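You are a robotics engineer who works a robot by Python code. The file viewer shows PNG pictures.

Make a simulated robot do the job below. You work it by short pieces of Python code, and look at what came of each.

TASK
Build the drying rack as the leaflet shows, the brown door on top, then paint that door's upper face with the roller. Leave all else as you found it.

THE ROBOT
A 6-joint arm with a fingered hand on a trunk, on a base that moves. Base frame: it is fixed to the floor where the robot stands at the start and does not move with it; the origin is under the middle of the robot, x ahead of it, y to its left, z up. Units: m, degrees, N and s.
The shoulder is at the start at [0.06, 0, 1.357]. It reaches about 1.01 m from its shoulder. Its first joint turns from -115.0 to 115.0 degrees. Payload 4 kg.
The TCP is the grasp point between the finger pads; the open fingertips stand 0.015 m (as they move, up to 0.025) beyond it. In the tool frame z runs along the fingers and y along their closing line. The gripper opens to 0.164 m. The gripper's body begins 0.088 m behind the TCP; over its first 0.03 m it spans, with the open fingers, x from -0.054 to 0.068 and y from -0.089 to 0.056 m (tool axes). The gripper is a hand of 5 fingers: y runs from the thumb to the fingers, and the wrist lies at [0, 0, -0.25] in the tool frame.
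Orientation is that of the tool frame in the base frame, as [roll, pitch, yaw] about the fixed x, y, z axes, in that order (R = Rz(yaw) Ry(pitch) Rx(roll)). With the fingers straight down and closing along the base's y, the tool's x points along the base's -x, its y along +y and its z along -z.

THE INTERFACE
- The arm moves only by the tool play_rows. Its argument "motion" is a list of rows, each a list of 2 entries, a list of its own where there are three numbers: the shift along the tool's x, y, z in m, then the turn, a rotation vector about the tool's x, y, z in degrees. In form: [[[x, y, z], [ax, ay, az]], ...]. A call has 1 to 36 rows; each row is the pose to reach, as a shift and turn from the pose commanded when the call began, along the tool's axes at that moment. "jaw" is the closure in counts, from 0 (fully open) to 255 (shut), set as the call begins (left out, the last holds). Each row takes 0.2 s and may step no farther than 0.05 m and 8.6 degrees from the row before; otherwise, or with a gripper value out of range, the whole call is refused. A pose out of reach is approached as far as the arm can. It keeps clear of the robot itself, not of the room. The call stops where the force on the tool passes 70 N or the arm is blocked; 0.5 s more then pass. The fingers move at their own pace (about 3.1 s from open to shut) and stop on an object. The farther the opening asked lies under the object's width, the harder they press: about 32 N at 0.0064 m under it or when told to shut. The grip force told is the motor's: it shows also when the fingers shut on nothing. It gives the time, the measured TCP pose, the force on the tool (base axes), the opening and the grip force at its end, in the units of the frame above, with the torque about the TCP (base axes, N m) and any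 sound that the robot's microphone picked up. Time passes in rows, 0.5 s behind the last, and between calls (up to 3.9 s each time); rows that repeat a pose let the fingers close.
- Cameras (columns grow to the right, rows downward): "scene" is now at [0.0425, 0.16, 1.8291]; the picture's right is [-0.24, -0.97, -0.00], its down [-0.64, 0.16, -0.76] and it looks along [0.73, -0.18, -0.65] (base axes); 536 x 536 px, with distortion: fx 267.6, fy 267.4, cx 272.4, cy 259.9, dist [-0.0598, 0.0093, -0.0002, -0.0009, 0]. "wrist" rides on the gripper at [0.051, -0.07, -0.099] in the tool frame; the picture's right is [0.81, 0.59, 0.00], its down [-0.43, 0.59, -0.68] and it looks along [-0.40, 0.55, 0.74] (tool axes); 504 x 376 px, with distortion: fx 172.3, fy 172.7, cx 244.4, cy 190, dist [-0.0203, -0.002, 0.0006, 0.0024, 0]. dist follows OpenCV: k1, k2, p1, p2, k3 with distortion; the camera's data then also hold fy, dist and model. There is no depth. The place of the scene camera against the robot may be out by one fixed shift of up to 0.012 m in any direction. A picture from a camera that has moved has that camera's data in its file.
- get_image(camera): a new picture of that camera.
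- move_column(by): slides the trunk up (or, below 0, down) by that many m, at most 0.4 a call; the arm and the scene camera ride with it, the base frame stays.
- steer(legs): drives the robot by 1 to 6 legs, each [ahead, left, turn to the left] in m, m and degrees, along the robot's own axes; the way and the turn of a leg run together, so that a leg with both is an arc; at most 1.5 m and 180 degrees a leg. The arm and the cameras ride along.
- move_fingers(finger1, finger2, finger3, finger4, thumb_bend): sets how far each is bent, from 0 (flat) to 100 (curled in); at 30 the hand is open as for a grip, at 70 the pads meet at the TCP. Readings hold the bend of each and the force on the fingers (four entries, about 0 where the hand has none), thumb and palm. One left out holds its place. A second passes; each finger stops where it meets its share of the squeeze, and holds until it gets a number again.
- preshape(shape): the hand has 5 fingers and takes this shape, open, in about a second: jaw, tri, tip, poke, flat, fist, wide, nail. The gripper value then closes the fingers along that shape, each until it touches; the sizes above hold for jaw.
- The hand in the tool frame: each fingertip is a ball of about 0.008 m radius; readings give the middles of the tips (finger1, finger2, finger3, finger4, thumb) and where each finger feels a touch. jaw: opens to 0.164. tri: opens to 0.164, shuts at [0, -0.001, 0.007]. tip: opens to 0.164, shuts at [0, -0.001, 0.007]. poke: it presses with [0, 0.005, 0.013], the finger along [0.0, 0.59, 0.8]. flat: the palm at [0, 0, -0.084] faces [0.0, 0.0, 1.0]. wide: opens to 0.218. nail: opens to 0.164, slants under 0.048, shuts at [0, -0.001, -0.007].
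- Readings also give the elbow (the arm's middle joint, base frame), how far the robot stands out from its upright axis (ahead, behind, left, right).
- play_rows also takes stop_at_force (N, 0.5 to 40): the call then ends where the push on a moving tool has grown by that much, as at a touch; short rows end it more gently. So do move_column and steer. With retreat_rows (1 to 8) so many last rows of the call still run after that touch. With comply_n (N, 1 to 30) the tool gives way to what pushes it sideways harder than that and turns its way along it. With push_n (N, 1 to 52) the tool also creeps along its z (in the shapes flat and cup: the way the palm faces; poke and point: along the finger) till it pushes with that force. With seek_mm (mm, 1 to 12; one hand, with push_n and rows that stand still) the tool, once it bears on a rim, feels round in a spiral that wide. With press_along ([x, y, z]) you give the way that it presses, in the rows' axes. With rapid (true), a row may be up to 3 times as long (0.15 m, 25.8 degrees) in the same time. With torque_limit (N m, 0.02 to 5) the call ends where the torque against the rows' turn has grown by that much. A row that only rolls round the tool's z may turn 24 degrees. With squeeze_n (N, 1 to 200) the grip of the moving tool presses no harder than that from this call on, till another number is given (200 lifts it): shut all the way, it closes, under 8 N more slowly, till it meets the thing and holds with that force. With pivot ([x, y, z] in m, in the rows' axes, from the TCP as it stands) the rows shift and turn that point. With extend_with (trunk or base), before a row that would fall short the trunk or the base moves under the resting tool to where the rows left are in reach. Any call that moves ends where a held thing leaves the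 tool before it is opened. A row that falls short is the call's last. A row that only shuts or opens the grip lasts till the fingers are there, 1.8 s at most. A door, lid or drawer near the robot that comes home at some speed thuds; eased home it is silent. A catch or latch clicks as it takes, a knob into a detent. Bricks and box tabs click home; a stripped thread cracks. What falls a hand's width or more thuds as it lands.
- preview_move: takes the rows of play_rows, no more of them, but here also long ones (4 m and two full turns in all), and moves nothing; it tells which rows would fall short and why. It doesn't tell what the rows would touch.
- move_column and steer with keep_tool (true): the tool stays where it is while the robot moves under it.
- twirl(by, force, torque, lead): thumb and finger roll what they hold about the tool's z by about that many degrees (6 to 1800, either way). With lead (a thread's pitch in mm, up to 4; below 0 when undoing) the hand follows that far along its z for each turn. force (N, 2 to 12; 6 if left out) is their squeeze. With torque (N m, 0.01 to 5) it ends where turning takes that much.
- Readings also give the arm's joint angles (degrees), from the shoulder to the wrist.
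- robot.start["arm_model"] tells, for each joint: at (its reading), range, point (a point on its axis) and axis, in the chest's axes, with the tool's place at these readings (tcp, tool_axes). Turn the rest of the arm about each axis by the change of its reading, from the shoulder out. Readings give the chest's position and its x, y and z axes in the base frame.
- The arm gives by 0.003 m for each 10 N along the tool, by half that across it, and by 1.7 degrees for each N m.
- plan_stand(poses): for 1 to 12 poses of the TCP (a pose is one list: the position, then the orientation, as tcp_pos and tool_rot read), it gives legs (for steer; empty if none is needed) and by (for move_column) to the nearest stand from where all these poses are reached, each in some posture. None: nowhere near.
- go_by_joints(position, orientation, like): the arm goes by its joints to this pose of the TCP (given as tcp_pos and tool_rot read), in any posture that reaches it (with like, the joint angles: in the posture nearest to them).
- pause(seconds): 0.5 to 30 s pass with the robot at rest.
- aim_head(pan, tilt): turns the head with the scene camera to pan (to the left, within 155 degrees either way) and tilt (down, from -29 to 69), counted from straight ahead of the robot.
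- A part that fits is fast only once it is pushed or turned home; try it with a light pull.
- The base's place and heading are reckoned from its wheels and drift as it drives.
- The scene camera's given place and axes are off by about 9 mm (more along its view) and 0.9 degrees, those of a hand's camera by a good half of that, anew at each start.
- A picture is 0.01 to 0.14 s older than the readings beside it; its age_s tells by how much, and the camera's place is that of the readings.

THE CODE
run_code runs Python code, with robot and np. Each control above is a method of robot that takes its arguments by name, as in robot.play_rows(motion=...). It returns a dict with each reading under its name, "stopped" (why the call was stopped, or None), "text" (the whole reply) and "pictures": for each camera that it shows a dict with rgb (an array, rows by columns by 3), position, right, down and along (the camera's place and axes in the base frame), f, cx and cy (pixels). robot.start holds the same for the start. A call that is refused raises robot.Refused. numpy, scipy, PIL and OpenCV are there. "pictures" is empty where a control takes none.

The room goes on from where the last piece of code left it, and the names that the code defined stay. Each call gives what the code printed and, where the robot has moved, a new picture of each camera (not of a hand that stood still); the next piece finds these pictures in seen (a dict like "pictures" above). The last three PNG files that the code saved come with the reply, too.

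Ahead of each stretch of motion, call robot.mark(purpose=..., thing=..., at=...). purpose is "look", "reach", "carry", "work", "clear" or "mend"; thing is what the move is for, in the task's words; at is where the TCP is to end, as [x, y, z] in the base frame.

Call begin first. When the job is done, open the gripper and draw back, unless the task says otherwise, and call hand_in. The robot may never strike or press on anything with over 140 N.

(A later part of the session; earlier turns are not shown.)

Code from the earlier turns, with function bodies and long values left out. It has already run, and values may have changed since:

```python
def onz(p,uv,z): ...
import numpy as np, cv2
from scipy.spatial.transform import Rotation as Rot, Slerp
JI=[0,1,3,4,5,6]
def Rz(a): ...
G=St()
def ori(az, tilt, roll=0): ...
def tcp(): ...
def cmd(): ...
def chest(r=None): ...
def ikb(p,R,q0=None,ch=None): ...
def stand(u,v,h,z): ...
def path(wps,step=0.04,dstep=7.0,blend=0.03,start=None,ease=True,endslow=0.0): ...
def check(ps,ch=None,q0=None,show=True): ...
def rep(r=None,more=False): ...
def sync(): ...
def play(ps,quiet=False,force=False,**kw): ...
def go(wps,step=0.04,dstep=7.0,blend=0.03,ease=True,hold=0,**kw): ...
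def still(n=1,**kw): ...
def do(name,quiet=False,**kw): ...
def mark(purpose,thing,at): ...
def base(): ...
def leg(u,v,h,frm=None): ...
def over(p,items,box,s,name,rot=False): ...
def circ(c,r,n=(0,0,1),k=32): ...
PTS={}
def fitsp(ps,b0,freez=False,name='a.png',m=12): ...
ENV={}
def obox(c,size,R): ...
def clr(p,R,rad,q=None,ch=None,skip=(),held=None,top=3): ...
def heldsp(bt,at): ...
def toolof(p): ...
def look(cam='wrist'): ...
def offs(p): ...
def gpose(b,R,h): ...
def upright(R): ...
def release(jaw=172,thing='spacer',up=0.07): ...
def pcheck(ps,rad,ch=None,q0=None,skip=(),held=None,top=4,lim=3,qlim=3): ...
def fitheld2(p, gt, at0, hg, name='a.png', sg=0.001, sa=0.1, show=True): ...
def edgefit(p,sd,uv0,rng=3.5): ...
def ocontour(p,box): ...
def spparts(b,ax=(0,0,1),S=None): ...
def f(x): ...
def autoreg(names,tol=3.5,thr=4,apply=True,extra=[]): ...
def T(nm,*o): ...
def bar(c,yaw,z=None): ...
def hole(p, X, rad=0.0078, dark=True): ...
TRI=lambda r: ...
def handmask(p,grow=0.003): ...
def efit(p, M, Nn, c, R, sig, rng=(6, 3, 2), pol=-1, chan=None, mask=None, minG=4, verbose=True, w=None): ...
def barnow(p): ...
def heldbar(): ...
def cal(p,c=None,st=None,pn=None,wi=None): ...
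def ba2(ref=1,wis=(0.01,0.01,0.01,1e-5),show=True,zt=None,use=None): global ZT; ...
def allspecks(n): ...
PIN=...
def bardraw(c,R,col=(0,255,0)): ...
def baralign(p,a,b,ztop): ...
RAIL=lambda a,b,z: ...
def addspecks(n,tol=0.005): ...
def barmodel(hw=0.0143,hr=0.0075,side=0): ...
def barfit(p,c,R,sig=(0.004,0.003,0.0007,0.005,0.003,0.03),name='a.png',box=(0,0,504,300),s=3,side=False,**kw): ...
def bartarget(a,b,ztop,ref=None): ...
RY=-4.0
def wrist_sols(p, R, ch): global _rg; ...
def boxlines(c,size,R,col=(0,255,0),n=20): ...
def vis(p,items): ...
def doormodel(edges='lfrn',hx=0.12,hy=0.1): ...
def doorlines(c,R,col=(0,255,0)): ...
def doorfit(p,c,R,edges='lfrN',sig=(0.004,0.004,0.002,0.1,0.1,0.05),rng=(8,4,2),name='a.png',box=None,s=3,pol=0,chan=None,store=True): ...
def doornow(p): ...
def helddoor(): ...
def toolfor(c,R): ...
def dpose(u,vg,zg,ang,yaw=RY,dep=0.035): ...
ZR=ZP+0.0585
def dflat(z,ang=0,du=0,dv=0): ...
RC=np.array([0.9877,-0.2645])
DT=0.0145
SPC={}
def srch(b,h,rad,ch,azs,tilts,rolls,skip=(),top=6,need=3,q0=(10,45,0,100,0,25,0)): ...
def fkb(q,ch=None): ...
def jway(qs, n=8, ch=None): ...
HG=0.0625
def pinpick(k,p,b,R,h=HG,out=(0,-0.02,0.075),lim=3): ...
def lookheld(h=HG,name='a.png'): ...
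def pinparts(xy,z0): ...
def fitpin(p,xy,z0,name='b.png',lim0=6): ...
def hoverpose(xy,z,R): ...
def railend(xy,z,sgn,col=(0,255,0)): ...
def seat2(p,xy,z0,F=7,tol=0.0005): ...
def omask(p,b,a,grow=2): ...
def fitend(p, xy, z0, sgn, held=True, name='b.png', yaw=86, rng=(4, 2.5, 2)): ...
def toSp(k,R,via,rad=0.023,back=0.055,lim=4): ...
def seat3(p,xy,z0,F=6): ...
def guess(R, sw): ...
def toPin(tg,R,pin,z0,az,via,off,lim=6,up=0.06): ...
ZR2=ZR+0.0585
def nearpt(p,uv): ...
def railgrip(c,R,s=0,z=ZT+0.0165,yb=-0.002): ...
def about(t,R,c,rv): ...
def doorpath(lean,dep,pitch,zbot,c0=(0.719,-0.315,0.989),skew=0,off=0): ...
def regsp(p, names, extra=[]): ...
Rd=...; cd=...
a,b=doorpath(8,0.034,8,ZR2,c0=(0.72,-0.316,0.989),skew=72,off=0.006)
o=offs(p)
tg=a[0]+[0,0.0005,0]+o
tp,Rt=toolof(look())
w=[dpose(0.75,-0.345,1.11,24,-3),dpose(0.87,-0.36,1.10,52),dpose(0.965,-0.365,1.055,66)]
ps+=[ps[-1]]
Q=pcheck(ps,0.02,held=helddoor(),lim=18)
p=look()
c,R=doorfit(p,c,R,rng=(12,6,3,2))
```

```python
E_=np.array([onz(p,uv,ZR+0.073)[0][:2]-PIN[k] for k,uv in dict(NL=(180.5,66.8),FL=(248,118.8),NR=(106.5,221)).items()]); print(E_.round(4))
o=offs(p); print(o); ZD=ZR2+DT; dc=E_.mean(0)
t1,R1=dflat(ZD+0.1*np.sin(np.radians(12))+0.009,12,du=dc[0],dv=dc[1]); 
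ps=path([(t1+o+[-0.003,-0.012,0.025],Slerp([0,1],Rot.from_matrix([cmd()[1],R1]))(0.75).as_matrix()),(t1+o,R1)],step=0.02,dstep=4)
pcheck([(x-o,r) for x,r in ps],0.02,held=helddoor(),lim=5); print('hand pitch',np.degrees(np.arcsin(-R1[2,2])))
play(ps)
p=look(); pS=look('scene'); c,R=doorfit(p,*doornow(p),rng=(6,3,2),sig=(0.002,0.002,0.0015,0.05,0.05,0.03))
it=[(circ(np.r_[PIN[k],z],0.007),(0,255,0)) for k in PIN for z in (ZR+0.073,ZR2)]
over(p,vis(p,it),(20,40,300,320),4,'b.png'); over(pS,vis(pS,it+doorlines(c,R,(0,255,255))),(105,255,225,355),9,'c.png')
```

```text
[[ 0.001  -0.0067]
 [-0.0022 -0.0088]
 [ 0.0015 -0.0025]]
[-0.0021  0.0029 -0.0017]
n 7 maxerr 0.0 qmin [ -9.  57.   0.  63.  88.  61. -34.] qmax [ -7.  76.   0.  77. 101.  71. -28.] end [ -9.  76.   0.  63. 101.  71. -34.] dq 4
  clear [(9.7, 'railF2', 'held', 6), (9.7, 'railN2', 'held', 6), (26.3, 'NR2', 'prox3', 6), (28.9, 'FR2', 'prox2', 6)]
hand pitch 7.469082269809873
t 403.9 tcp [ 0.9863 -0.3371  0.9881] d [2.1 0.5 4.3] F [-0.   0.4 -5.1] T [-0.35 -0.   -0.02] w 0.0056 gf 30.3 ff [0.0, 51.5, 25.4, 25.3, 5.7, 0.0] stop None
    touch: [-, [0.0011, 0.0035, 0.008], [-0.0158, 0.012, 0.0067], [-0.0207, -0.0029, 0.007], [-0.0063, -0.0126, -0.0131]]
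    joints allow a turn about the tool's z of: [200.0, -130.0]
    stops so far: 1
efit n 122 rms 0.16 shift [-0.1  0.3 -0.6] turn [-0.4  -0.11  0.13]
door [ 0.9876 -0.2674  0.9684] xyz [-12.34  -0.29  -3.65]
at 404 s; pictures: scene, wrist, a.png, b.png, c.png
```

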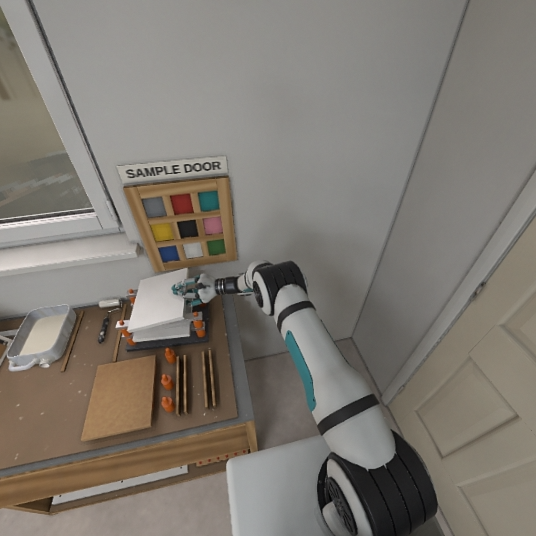

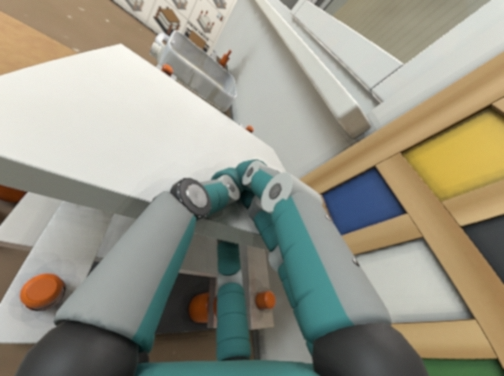

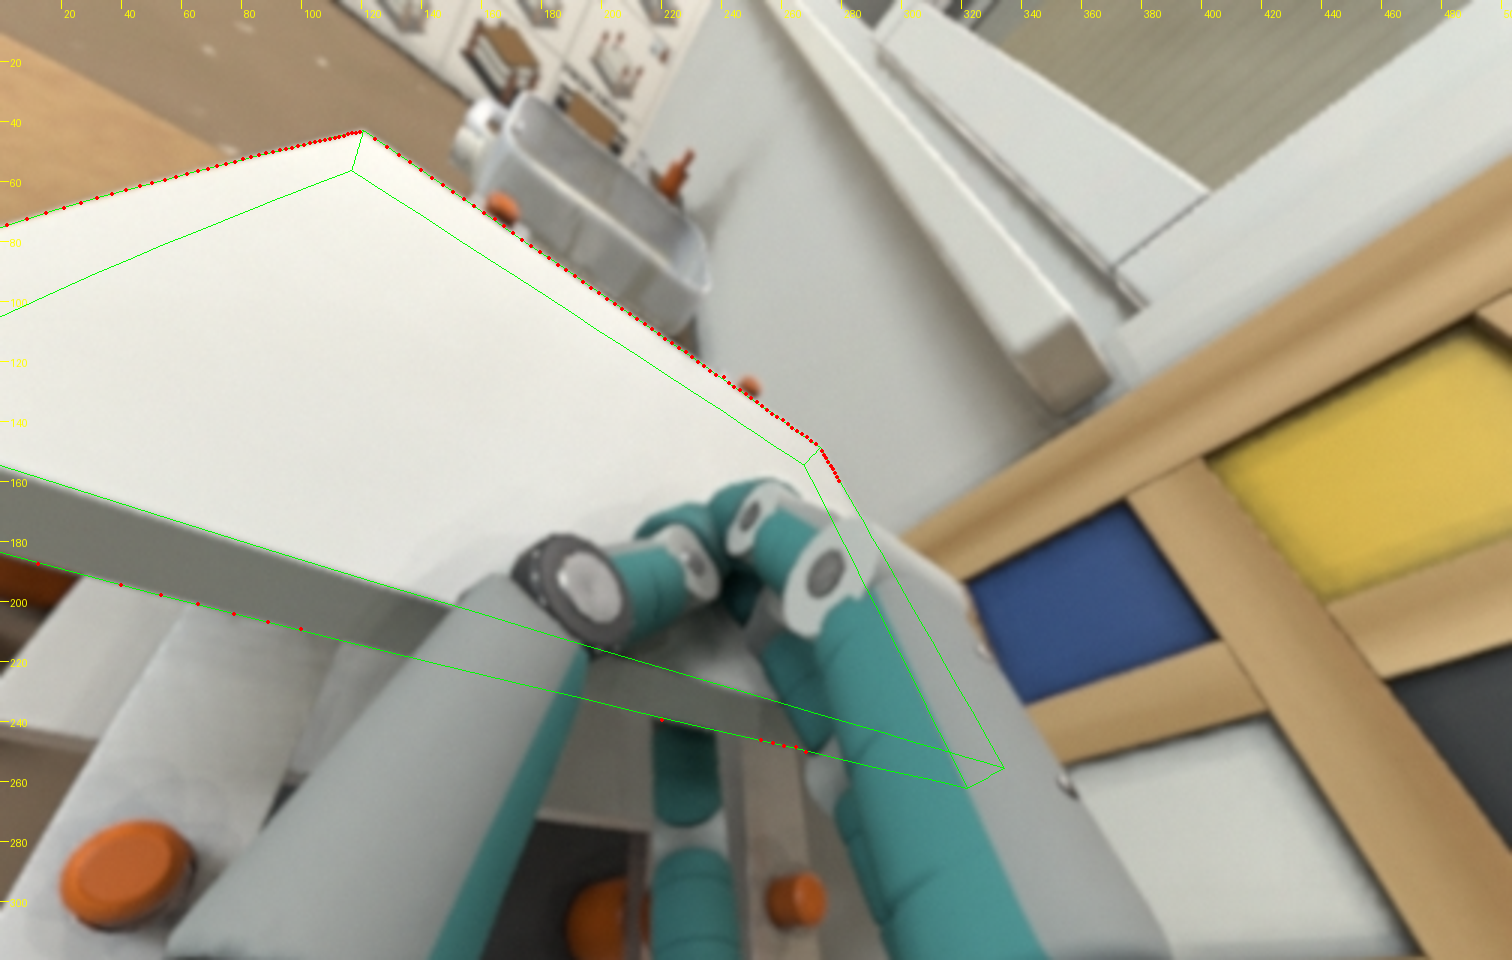

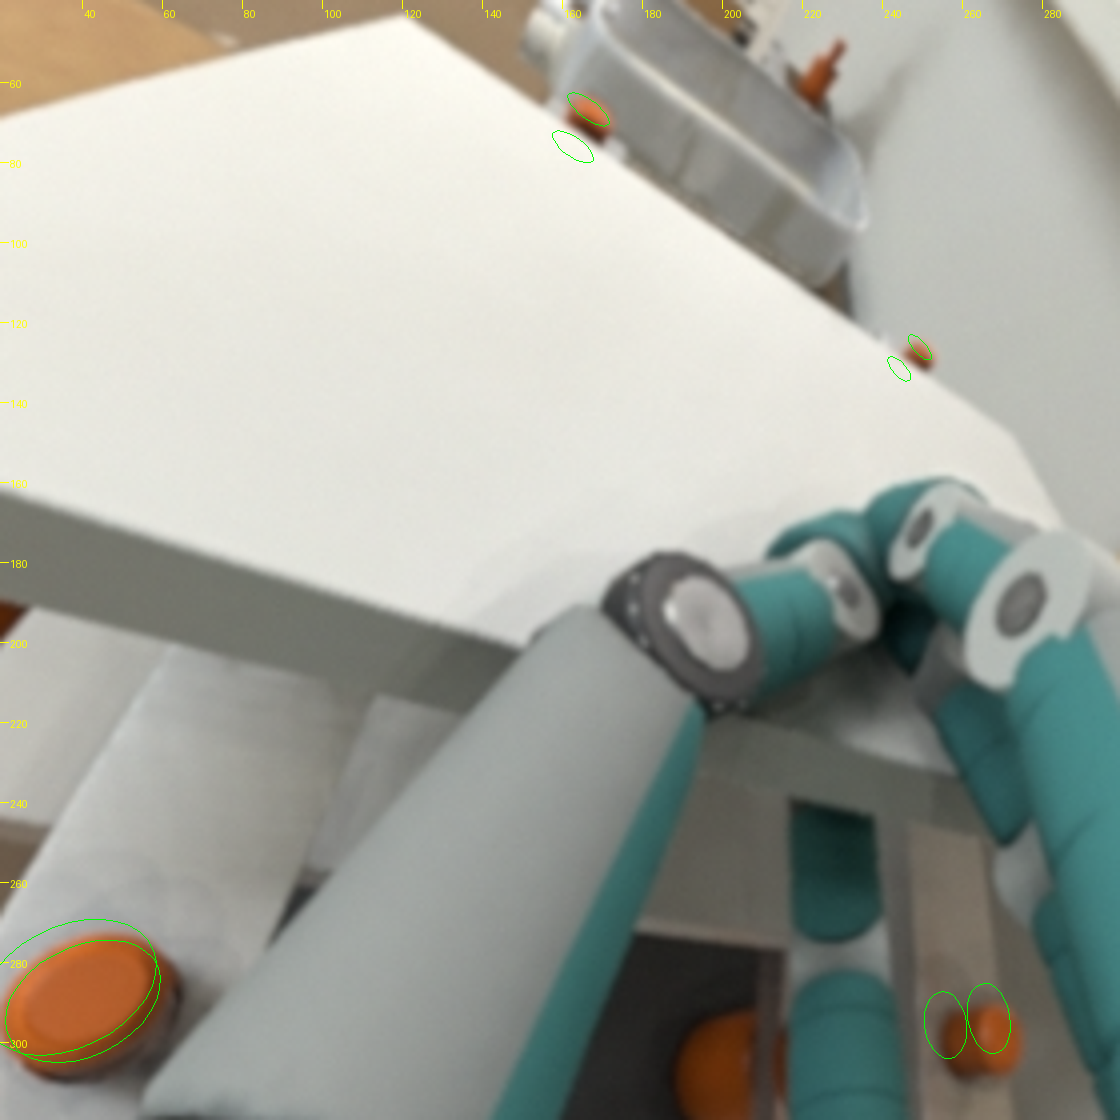

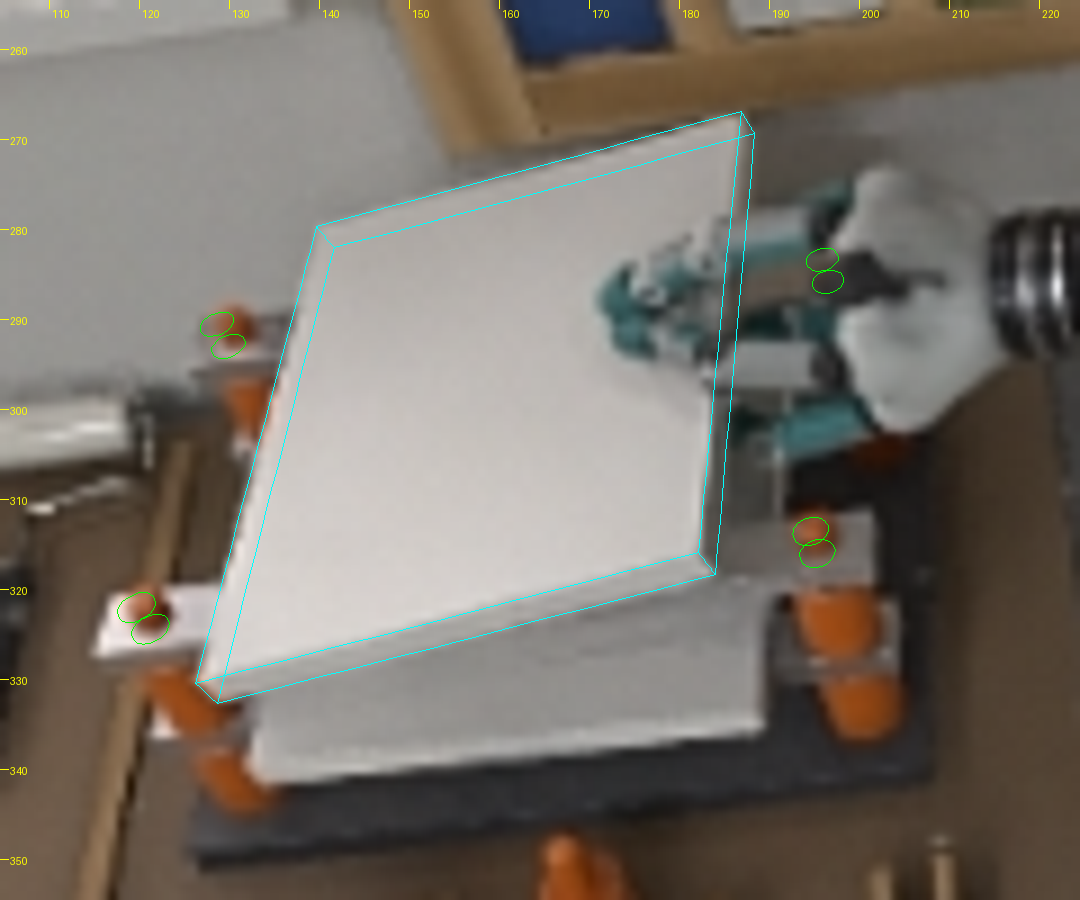

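```python
t,Rr=cmd(); o=offs(p)
t2=t+[0.002,0.0005,-0.048]; R2=Rz(-0.3)@Rr
print(clr(t2-o+[0,0,0.004],R2,0.02),clr(t2-o+[0,0,0.004],R2,0.04))
go([(t+[0.002,0.0005,-0.012],R2)],step=0.006,quiet=True,squeeze_n=18)
r=go([(t2,R2)],step=0.004,ease=False,stop_at_force=8); rep(more=True)
p=look(); nW=G.last; pS=look('scene')
c,R=doorfit(p,np.r_[RC+[0.002,-0.003],ZD],Rz(RY),rng=(12,6,3,2),edges='lfnN',sig=(0.01,0.01,0.0005,0.003,0.003,0.05))
over(pS,vis(pS,it+doorlines(c,R,(0,255,255))),(105,255,225,355),9,'c.png')
```

```text
[(15.5, 'doorL1', 'mid3'), (16.3, 'NR2', 'prox3'), (16.4, 'FR2', 'prox2')] [(4.4, 'doorL1', 'mid3'), (8.6, 'FR2', 'prox2'), (10.5, 'NR2', 'prox3')]
t 407.7 tcp [ 0.9892 -0.3369  0.9472] d [ 2.9  0.2 11.4] F [ 0.5  0.4 -0.3] T [ 0.31 -0.09 -0.03] w 0.0062 gf 17.2 ff [0.0, 0.0, 17.2, 14.4, 0.0, 0.0] stop stopped in row 9: the force on the tool changed by as much as was asked; the commanded pose now lies on the row's line, as far along as the tool got
    touch: [-, -, [-0.017, 0.0117, 0.0043], [-0.0208, -0.0026, 0.0042], -]
    joints allow a turn about the tool's z of: [200.0, -130.0]
    stops so far: 1
    stopped in row 9: the force on the tool changed by as much as was asked; the commanded pose now lies on the row's line, as far along as the tool got
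t 407.7 tcp [ 0.9892 -0.3369  0.9472] d [0. 0. 0.] F [ 0.5  0.4 -0.3] T [ 0.31 -0.09 -0.03] w 0.0062 gf 17.2 ff [0.0, 0.0, 17.2, 14.4, 0.0, 0.0] stop stopped in row 9: the force on the tool changed by as much as was asked; the commanded pose now lies on the row's line, as far along as the tool got
    bend: [68.0, 69.0, 63.0, 63.0, 70.0]
    fingertips: [[0.0101, -0.0017, 0.0076], [0.0026, 0.0062, 0.0088], [-0.0219, 0.0125, 0.0046], [-0.0259, -0.0012, 0.0047], [0.0008, -0.0031, 0.0058]]
    touch: [-, -, [-0.017, 0.0117, 0.0043], [-0.0208, -0.0026, 0.0042], -]
    joint angles: [-9.1, 82.1, 0.0, 57.4, 103.3, 71.5, -36.3]
    joints allow a turn about the tool's z of: [200.0, -130.0]
    robot x, y, heading: [0.3112, -0.6288, 7.6]
    chest position: [0.3146, -0.6291, 1.2468]
    stops so far: 1
    stopped in row 9: the force on the tool changed by as much as was asked; the commanded pose now lies on the row's line, as far along as the tool got
efit n 129 rms 0.42 shift [-1.1 -0.3  3. ] turn [0.06 0.02 0.16]
door [ 0.9886 -0.2677  0.9415] xyz [ 0.06  0.02 -3.84]
at 408 s; pictures: scene, wrist, a.png, c.png
```

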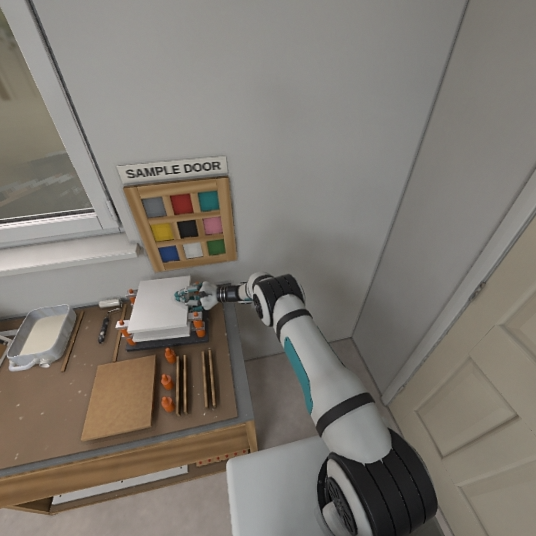

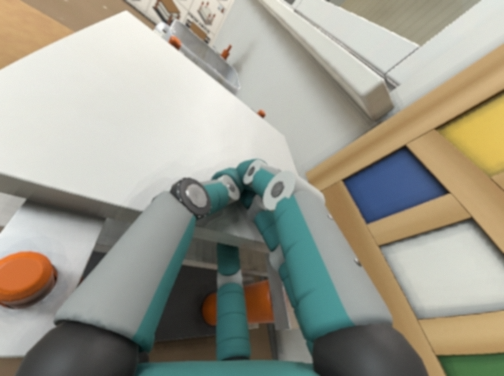

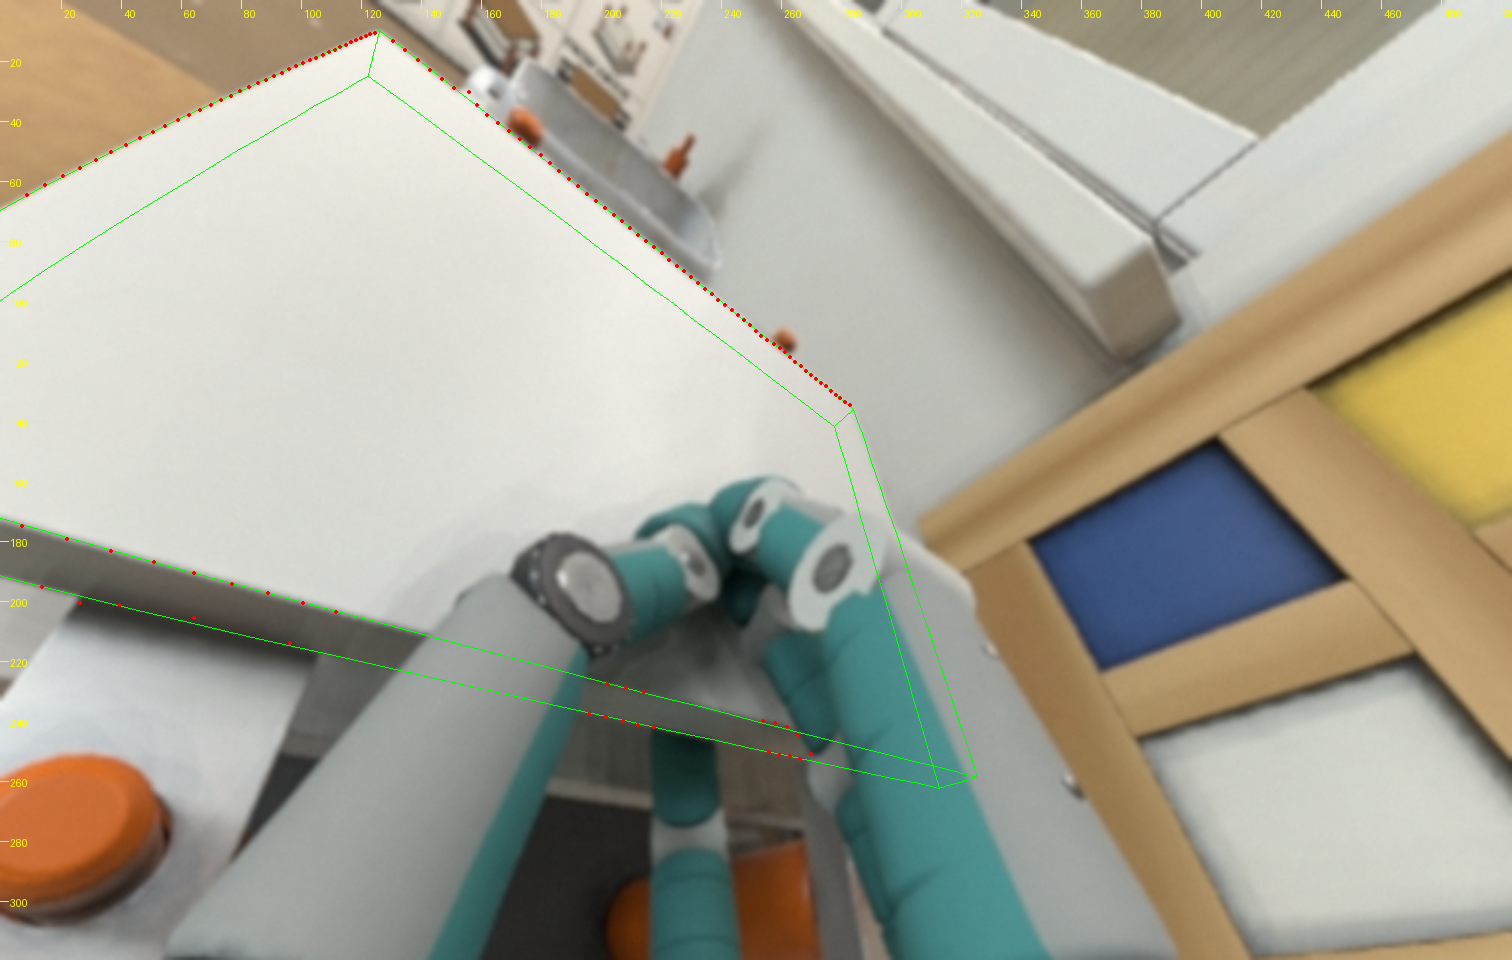

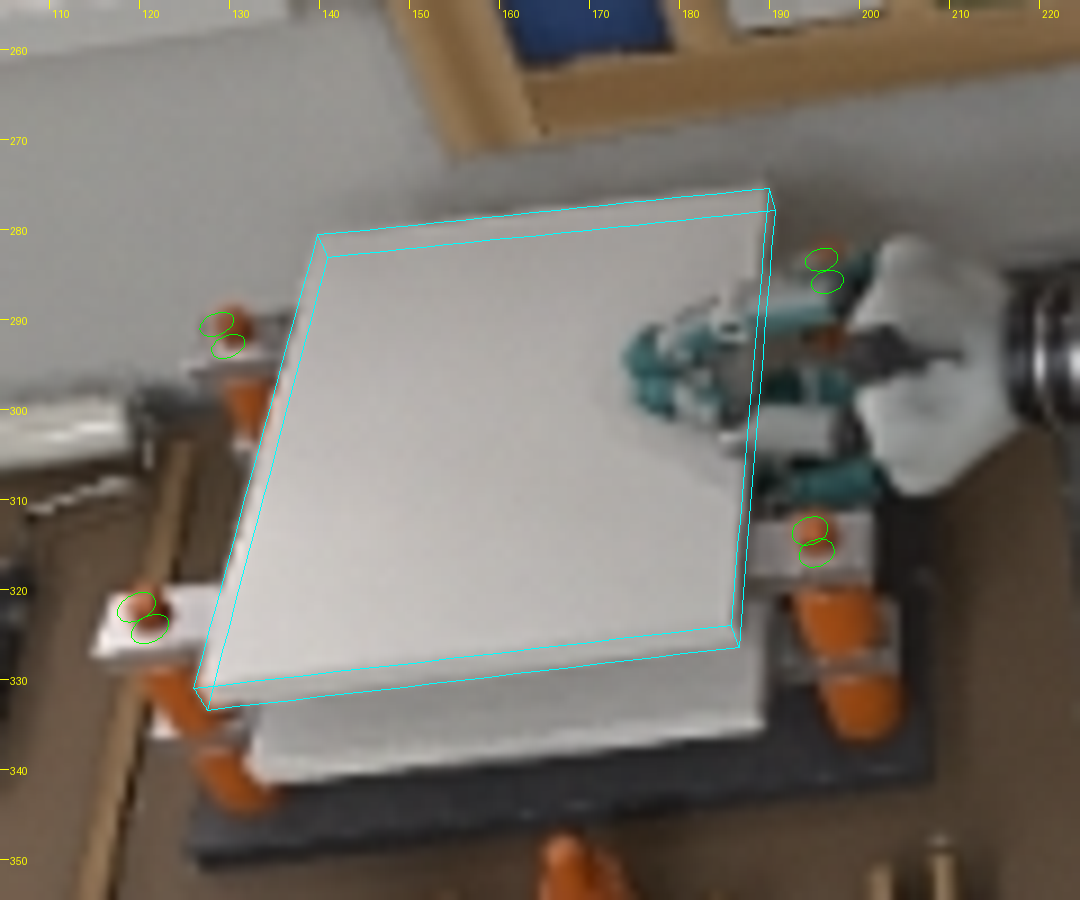

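```python
t,Rr=cmd(); tA=t+[0,0,-0.0035]; o=offs(p)
ENV['doorL2']=obox([0.988,-0.265,ZR2+DT/2],[0.24,0.2,DT],Rz(RY))
Rw=Rot.from_rotvec(Rz(RY)@[np.radians(-4),0,0]).as_matrix()@Rr; tB=tA+Rz(RY)@[-0.002,-0.052,0.0]
ps1=path([(tB,Rw)],start=(tA,Rr),step=0.02); Q1,_=check(ps1); print([clr(x-o,r,0.039,top=1)[0] for x,r in ps1])
RD_=ori(5,30,0); chM=stand(0.24,-0.27,0,1.246); SPC['D']=ENV['D'][1]; tD=gpose(SPC['D'],RD_,HG)
Rup=ori(20,25,0); pup=np.array([0.70,-0.55,1.0])
Rw2=Rot.from_rotvec(Rz(RY)@[np.radians(-15),0,0]).as_matrix()@Rr; sl=Slerp([0,1],Rot.from_matrix([Rw2,Rup]))
print(np.degrees(Rot.from_matrix(Rw2.T@Rup).magnitude()),wrist_sols(pup,Rup,chest()),wrist_sols(tD,RD_,chM),wrist_sols(tD,RD_,stand(0.24,-0.27,0,1.12)))
for k,az in (('FL',8),('FR',-8),('NR',-10),('NL',10)):
  for cz in (1.246,1.12):
    R_=ori(az,22,0); t_=gpose(np.r_[PIN[k],ZR2+0.03],R_,HG); q,e=wrist_sols(t_,R_,stand(0.24,-0.27,0,cz)); print(k,cz,q[JI].round(0),round(e),clr(t_,R_,0.023,top=1))
```

```text
n 5 maxerr 0.0 qmin [ -9.  79.   0.  56.  98.  71. -37.] qmax [ -5.  83.   0.  62. 103.  71. -36.] end [ -5.  79.   0.  62.  98.  71. -37.] dq 2
[(3.8, 'doorL2', 'tip2'), (3.7, 'doorL2', 'tip2'), (3.8, 'doorL2', 'tip4'), (5.8, 'doorL2', 'tip4'), (8.8, 'doorL2', 'tip4')]
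80.46378053260531 (array([ -17.0322,   13.8199,    0.    ,  142.0837,  125.7437,    1.6695, -128.5007]), np.float64(0.002847757611922856)) (array([  4.7883,  43.4538,   0.    , 147.    , 172.2242,  39.8361, 177.455 ]), np.float64(7.281981690307814)) (array([   5.0659,   14.8828,    0.    ,  147.    ,  137.4911,    7.9527, -147.003 ]), np.float64(50.28737796415167))
FL 1.246 [-10.  56.  63.  -1.  40.   3.] 0 [(13.2, 'sill', 'prox2')]
FL 1.12 [-10.  48.  58.  -1.  52.   2.] 0 [(13.2, 'sill', 'prox2')]
FR 1.246 [10. 53. 69.  1. 37. -3.] 0 [(62.1, 'FR2', 'tip4')]
FR 1.12 [10. 44. 64.  1. 50. -2.] 0 [(62.1, 'FR2', 'tip4')]
NR 1.246 [ 11.  32. 106.   2.  21.  -3.] 0 [(61.9, 'NR2', 'tip4')]
NR 1.12 [ 11.  20. 102.   1.  36.  -2.] 0 [(61.9, 'NR2', 'tip4')]
NL 1.246 [-13.  34. 101.  -3.  23.   6.] 0 [(62.0, 'NL2', 'tip4')]
NL 1.12 [-13.  23.  97.  -2.  37.   4.] 0 [(62.0, 'NL2', 'tip4')]
at 408 s; pictures: none, as the robot has not moved
```

```python
chM=stand(0.24,-0.27,0,1.146)
for k in 'BCD': SPC[k]=ENV[k][1].copy()
RB_=ori(0,30,0); RC_=ori(0,24,0); RD_=ori(0,8,0)
for k,R_ in (('B',RB_),('C',RC_),('D',RD_)):
    t_=gpose(SPC[k],R_,HG); q,e=wrist_sols(t_,R_,chM); q2,e2=wrist_sols(t_-R_[:,2]*0.055+[0,0,0.01],R_,chM); print(k,q[JI].round(0),q2[JI].round(0),clr(t_,R_,0.023,q,chM,skip=(k,)+(('B',) if k!='B' else ())+(('C',) if k=='D' else ())))
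tB_=gpose(SPC['B'],RB_,HG); preB=tB_-RB_[:,2]*0.055+[0,0,0.01]; pup=preB+[-0.005,-0.41,0.11]
qe,_=wrist_sols(pup,RB_,chest()); print(pup,qe[JI].round(0))
tC=tB+[-0.01,-0.03,0.035]; qC,_=ikb(tC,Rw2,Q1[-1]); qM=(qC+qe)/2; qM[5]=35
W=jway([qC,qM,qe],5)
ps2=path([(tC,Rw2)]+W,start=(tB,Rw),step=0.04,dstep=7); Q2=pcheck(ps2,0.03,q0=Q1[-1]); print(Q2[::2,JI].round(0)); print(np.array([x[0] for x in ps2[::2]]).round(3))
```

```text
B [   1.   30.  128.  176.    8. -177.] [   1.   18.  134.  163.    2. -164.] [(6.6, 'C', 'prox4'), (10.6, 'doorL1', 'tip2'), (13.5, 'doorL2', 'prox2')]
C [   0.   22.  141.  179.    6. -179.] [  0.   8. 145.   2.   3.  -2.] [(-2.2, 'D', 'mid4'), (18.8, 'stand1', 'tip3'), (21.2, 'brown', 'tip0')]
D [  1.  17. 142.   1.  12.  -2.] [  1.   5. 144.   1.  24.  -2.] [(21.2, 'stand1', 'tip3'), (27.2, 'brown', 'tip0'), (51.6, 'table', 'tip4')]
[ 0.7906 -0.6862  1.0256] [   1.   17.  133.  111.    1. -112.]
n 16 maxerr 0.0 qmin [  -4.   17.    0.   65.   90.    1. -112.] qmax [  1.  76.   0. 133. 111.  70. -36.] end [   1.   17.    0.  133.  111.    1. -112.] dq 7
  clear [(16.0, 'doorL2', 'tip4', 0), (21.0, 'railF2', 'mid2', 0), (21.7, 'railN2', 'mid3', 0), (23.7, 'NR2', 'mid4', 0)]
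[[  -4.   76.   65.   96.   70.  -37.]
 [  -3.   65.   76.   90.   62.  -38.]
 [  -2.   56.   86.   93.   52.  -50.]
 [  -2.   48.   96.   97.   42.  -63.]
 [  -1.   40.  106.  100.   32.  -76.]
 [  -0.   32.  115.  104.   22.  -88.]
 [   0.   24.  125.  107.   11.  -99.]
 [   1.   18.  132.  107.    2. -107.]]
[[ 0.982 -0.394  0.95 ]
 [ 0.976 -0.424  0.982]
 [ 0.98  -0.456  1.   ]
 [ 0.97  -0.494  1.013]
 [ 0.945 -0.539  1.022]
 [ 0.907 -0.588  1.024]
 [ 0.854 -0.639  1.025]
 [ 0.8   -0.679  1.026]]
at 408 s; pictures: none, as the robot has not moved
```

```python
for cz in (1.08,1.03):
    chM=stand(0.235,-0.27,0,cz); print(cz)
    for k,R_,sk in (('D',ori(0,8,0),'D'),('C',ori(0,24,0),'DC'),('B',ori(0,29,0),'DCB')):
        t_=gpose(SPC[k],R_,HG); q,e=wrist_sols(t_,R_,chM); q2,e2=wrist_sols(t_-R_[:,2]*0.055+[0,0,0.01],R_,chM); print(k,q[JI].round(0),q2[JI].round(0),clr(t_,R_,0.023,q,chM,skip=tuple(sk),top=2))
    for k,az,tl in (('FL',8,21),('FR',-8,17),('NR',-10,5),('NL',10,5)):
        R_=ori(az,tl,0); t_=gpose(np.r_[PIN[k],ZR2+0.035],R_,HG); q,e=wrist_sols(t_,R_,chM); print(k,q[JI].round(0),round(e),clr(t_,R_,0.023,top=1))
```

```text
1.08
D [  1.   6. 142.   0.  24.  -2.] [  1.  -5. 141.   0.  36.  -2.] [(21.2, 'stand1', 'tip3'), (27.2, 'brown', 'tip0')]
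C [  0.  10. 141.   1.   5.  -1.] [  0.  -3. 143.   0.  15.  -0.] [(18.8, 'stand1', 'tip3'), (21.2, 'brown', 'tip0')]
B [  1.  20. 127.   8.   3.  -9.] [  1.   9. 131.   3.  10.  -4.] [(10.2, 'doorL1', 'mid2'), (12.4, 'doorL2', 'prox2')]
FL [-10.  49.  50.  -1.  60.   2.] 0 [(12.1, 'sill', 'prox2')]
FR [10. 49. 49.  1. 65. -2.] 0 [(65.3, 'board', 'prox1')]
NR [11. 29. 80.  0. 66. -1.] 0 [(74.7, 'NR2', 'tip4')]
NL [-13.  33.  74.  -0.  68.   3.] 0 [(74.8, 'NL2', 'tip4')]
1.03
D [  1.  -2. 140.   0.  33.  -2.] [  1. -11. 138.   0.  45.  -2.] [(21.2, 'stand1', 'tip3'), (27.2, 'brown', 'tip0')]
C [  0.   2. 140.   0.  14.  -0.] [  0.  -9. 141.   0.  25.  -0.] [(18.8, 'stand1', 'tip3'), (21.2, 'brown', 'tip0')]
B [  1.  14. 127.   3.  11.  -3.] [  1.   3. 129.   2.  18.  -2.] [(10.2, 'doorL1', 'mid2'), (12.4, 'doorL2', 'prox2')]
FL [-10.  49.  42.  -1.  68.   2.] 0 [(12.1, 'sill', 'prox2')]
FR [10. 49. 42.  1. 72. -2.] 0 [(65.3, 'board', 'prox1')]
NR [11. 27. 75.  0. 73. -1.] 0 [(74.7, 'NR2', 'tip4')]
NL [-13.  31.  69.  -0.  75.   3.] 0 [(74.8, 'NL2', 'tip4')]
at 408 s; pictures: none, as the robot has not moved
```

```python
RD_=ori(0,8,0); tD=gpose(SPC['D'],RD_,HG); preD=tD-RD_[:,2]*0.055+[0,0,0.01]; pup=preD+[-0.003,-0.407,0.186]
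qe,_=wrist_sols(pup,RD_,chest()); qM=(qC+qe)/2; W=jway([qC,qM,qe],4)
ps2=path([(tC,Rw2)]+W,start=(tB,Rw),step=0.045,dstep=7.5); Q2=pcheck(ps2,0.03,q0=Q1[-1]); print(Q2[::3,JI].round(0)); print(np.array([x[0] for x in ps2[::3]]).round(3))
mark('carry','white door',tA); go([(tA,Rr)],step=0.002,ease=False,quiet=True)
mark('clear','white door',tB); still(1,jaw=158); play(ps1)
mark('reach','spacer',tD); play(ps2,jaw=208,quiet=True)
do('steer',legs=[leg(0.232,-0.27,0)],quiet=True); G.stand=11; print(base())
pS=look('scene'); nS=G.last; p=look(); nW=G.last
over(pS,vis(pS,[(circ(PTS[k],0.003),(0,255,0)) for k in PTS if k[0]=='t']+[(circ(np.r_[PIN[k],ZR+0.073],0.007),(0,255,255)) for k in PIN]),(70,250,330,440),5,'a.png')
```

```text
n 14 maxerr 0.0 qmin [ -4.  -8.   0.  65.   0.  39. -37.] qmax [  1.  76.   0. 140.  96.  70.  -1.] end [  1.  -8.   0. 140.   0.  39.  -1.] dq 9
  clear [(16.5, 'doorL2', 'tip4', 0), (21.2, 'railF2', 'mid2', 0), (21.8, 'railN2', 'mid3', 0), (24.0, 'NR2', 'mid4', 0)]
[[ -4.  76.  65.  96.  70. -37.]
 [ -3.  56.  84.  76.  60. -30.]
 [ -2.  35. 102.  51.  53. -21.]
 [ -0.  14. 121.  27.  47. -11.]
 [  1.  -5. 138.   3.  40.  -2.]]
[[ 0.982 -0.395  0.951]
 [ 0.931 -0.442  1.005]
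 [ 0.834 -0.512  1.05 ]
 [ 0.738 -0.596  1.085]
 [ 0.652 -0.675  1.107]]
t 410.2 tcp [ 0.9891 -0.3367  0.9475] d [-0.1  0.2  3.8] F [-0.2 -0.6 -0.3] T [0.03 0.05 0.02] w 0.0637 gf 0.1 ff [0.0, 0.0, 0.0, 0.0, 0.0, 0.1] stop None
    mean force: [0.08, -0.23, -0.8]
    joints allow a turn about the tool's z of: [200.0, -130.0]
    stops so far: 1
t 411.7 tcp [ 0.9818 -0.3887  0.9458] d [-1.7 -0.   2.1] F [ 0.2 -0.   0.1] T [0.   0.   0.04] w 0.0636 gf 0.1 ff [0.0, 0.0, 0.0, 0.1, 0.0, 0.0] stop None
    joints allow a turn about the tool's z of: [200.0, -130.0]
    stops so far: 1
[ 0.2302 -0.2824  0.0347]
at 418 s; pictures: scene, wrist, a.png
```

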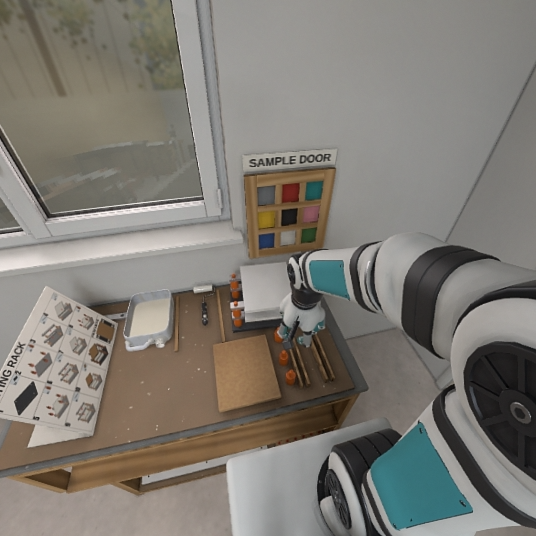

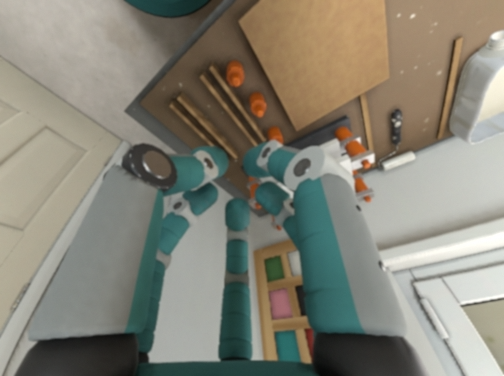

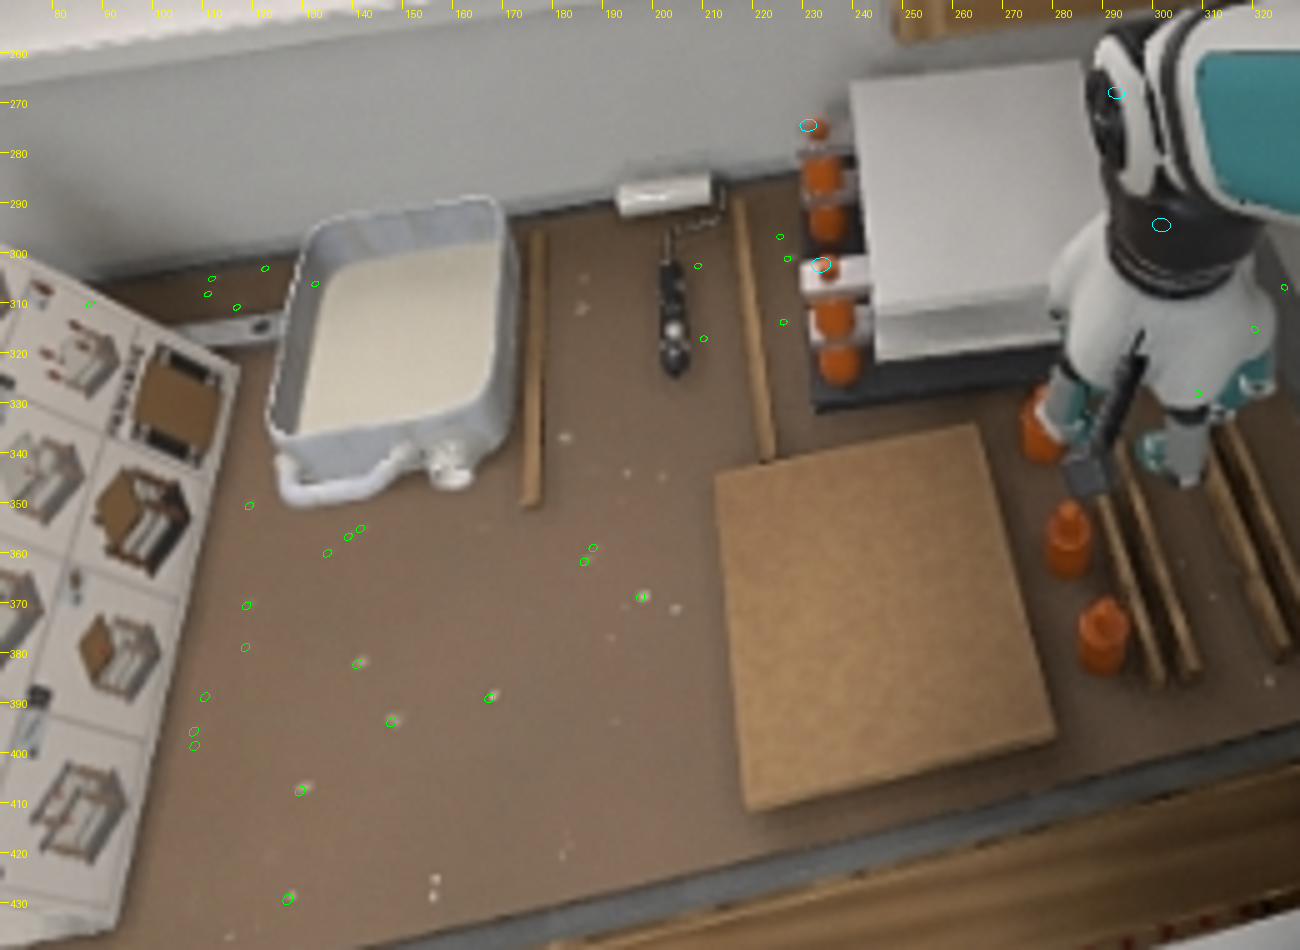

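```python
autoreg([nS]); print(base(),cmd()[0])
cl=clr(cmd()[0]-[0,0,0.186],cmd()[1],0.024); print(cl); assert cl[0][0]>20
do('move_column',by=-0.186,quiet=True)
p=look(); nW=G.last; b_=fitsp([p],SPC['D'],m=10); print(SPC['D'],tcp())
for k in 'CB': fitsp([p],SPC[k],m=6,name=None)
```

```text
['t1', 't2', 't3', 't4', 't5', 't6', 't10', 'ta58', 'tb1']
stand [-0.46  2.74  0.21] res [[-0.1, -0.0], [0.1, 0.0], [-0.1, 0.2], [-0.1, 0.0], [-0.0, 0.0], [-0.1, 0.1], [-0.0, 0.0], [1.7, -2.6], [-0.1, -0.0]]
[ 0.2307 -0.282   0.2462] [ 0.6423 -0.2801  1.1091]
[(49.3, 'D', 'tip0'), (72.5, 'C', 'tip1'), (84.5, 'stand1', 'tip4')]
spacer [ 0.6543 -0.2776  0.7894] rms 0.25 n 153
[ 0.6543 -0.2771  0.7894] [ 0.6421 -0.2774  0.9331]
spacer [ 0.7299 -0.2704  0.7894] rms 0.00 n 1
spacer [ 0.7878 -0.2585  0.7894] rms 0.00 n 3
at 421 s; pictures: scene, wrist, a.png
```

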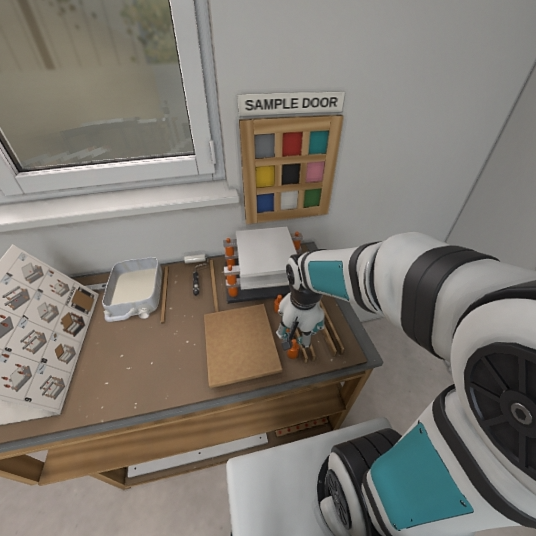

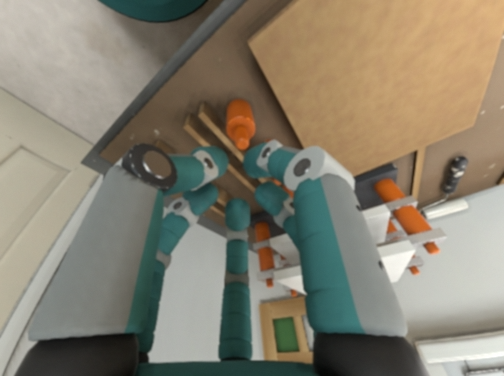

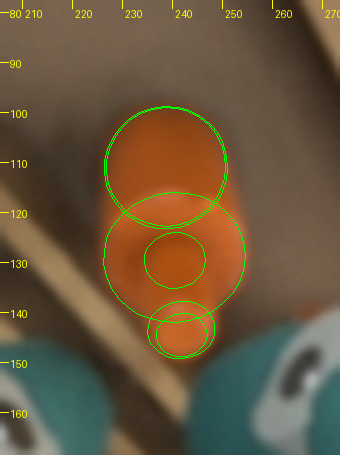

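```python
tg=pinpick('D',p,b_,RD_); guess(RD_,2.5)
ps=toPin(tg,RD_,'NR',ZR2,-10,[(0.72,-0.33,0.99),(0.84,-0.40,1.03)],[-0.002,-0.020],lim=4)
play(ps); p=lookheld(); x=fitpin(p,PIN['NR'],ZR2,name='c.png'); x2=fitend(p,PIN['NR'],ZR2,-1)
```

```text
n 7 maxerr 0.0 qmin [ -0.  -8.   0. 139.  -0.  28.  -0.] qmax [ -0.   4.   0. 141.   0.  40.   1.] end [ -0.   4.   0. 141.  -0.  28.   1.] dq 3
  clear [(21.2, 'stand1', 'tip3', 6), (27.5, 'brown', 'tip0', 6), (33.7, 'C', 'mid1', 6), (51.6, 'table', 'tip4', 6)]
t 424.9 tcp [ 0.6535 -0.2778  0.8574] d [1.1 2.  7.8] F [-0.6  1.1  0.4] T [-0.02  0.01  0.01] w 0.0095 gf 14.4 ff [13.6, 11.7, 14.3, 12.2, 13.0, 0.0] stop None
    mean force: [0.11, -0.1, 0.21]
    touch: [[0.0081, -0.0021, 0.007], [0.005, 0.0072, 0.0061], [-0.0045, 0.0048, 0.0067], [-0.0058, -0.0017, 0.0056], [-0.0003, -0.0068, 0.0067]]
    joints allow a turn about the tool's z of: [170.0, -170.0]
    stops so far: 1
tips r [0.0125 0.0131 0.0111 0.0107 0.0129]
n 12 maxerr 0.0 qmin [ 0. -4.  0. 78.  0. 28. -5.] qmax [ 12.  28.   0. 141.   1.  68.  -0.] end [12. 28.  0. 78.  0. 68. -2.] dq 9
  clear [(0.6, 'stand1', 'held', 0), (14.8, 'NR2', 'held', 11), (27.5, 'railN2', 'held', 11), (35.9, 'brown', 'tip0', 0)]
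Traceback (most recent call last):
  File "code177", line 2, in <module>
    ps=toPin(tg,RD_,'NR',ZR2,-10,[(0.72,-0.33,0.99),(0.84,-0.40,1.03)],[-0.002,-0.020],lim=4)
  File "code44", line 10, in pcheck
    assert o[0][0]>=lim and E.max()<2 and min(qmargin(q) for q in Q)>=qlim,'path not clear'
           ^^^^^^^^^^^^^^^^^^^^^^^^^^^^^^^^^^^^^^^^^^^^^^^^^^^^^^^^^^^^^^^
AssertionError: path not clear
at 425 s; pictures: scene, wrist
```

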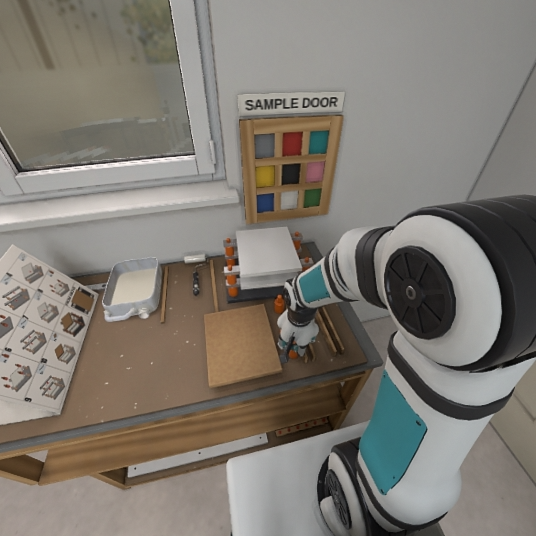

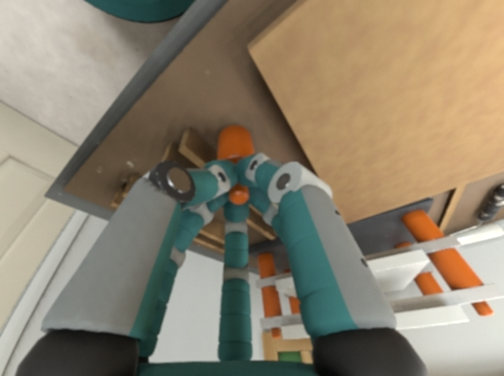

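```python
sync(); tg=cmd()[0]
def toPin(tg,R,pin,z0,az,via,off,lim=6,up=0.06,dv=0.002):
    Ru=upright(R); R_=Rz(az-np.degrees(np.arctan2(Ru[1,2],Ru[0,2])))@Ru; th,_=hoverpose(PIN[pin]+off,z0+0.0145+0.018,R_)
    sl=Slerp([0,1],Rot.from_matrix([R,R_])); n=len(via)
    ps=path([(tg+[0,dv,up],R)]+[(np.array(v),sl((i+1)/(n+0.5)).as_matrix()) for i,v in enumerate(via)]+[(th,R_)],step=0.04,blend=0.02)
    pcheck(ps[1:],0.016,held=heldsp(G.bt,G.at),skip=('table',),lim=lim); mark('carry','spacer',np.r_[PIN[pin],z0+HG]); return ps
ps=toPin(tg,RD_,'NR',ZR2,-10,[(0.72,-0.32,0.99),(0.84,-0.40,1.03)],[-0.002,-0.020],lim=3,up=0.07)
play(ps); p=lookheld(); x=fitpin(p,PIN['NR'],ZR2,name='c.png'); x2=fitend(p,PIN['NR'],ZR2,-1)
```

```text
n 11 maxerr 0.0 qmin [-1. -5.  0. 78. -1. 35. -5.] qmax [ 12.  28.   0. 139.   1.  68.   2.] end [12. 28.  0. 78.  0. 68. -2.] dq 8
  clear [(9.6, 'stand1', 'held', 0), (14.8, 'NR2', 'held', 10), (27.5, 'railN2', 'held', 10), (35.3, 'brown', 'held', 0)]
t 427.8 tcp [ 0.9005 -0.4071  1.0255] d [-0.4  2.3 -0.5] F [0.6 0.2 0.3] T [0.04 0.02 0.01] w 0.0094 gf 18.1 ff [17.9, 16.2, 18.9, 16.2, 17.2, 0.1] stop None
    touch: [[0.0086, -0.0025, 0.0067], [0.005, 0.0066, 0.0061], [-0.0039, 0.005, 0.0061], [-0.0066, -0.0021, 0.0055], [-0.0006, -0.006, 0.0062]]
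    joints allow a turn about the tool's z of: [170.0, -170.0]
    stops so far: 1
held foot [ 0.9007 -0.4088  0.9589] axis [0.015 0.01  1.   ] n 103 rms 0.35 in tool [ 0.001  -0.0059  0.0689] grip shift [1.1 1.1 0.3]
pin [ 0.9053 -0.3925] off [ 1.7 -3. ] n 53 rms 0.64
efit n 39 rms 0.50 shift [-3.  -1.7  0. ] turn [-0.   -0.   -0.13]
end [ 0.9051 -0.3926  0.924 ] off [ 1.5 -3.1  0. ]
at 428 s; pictures: scene, wrist, a.png, c.png, b.png
```

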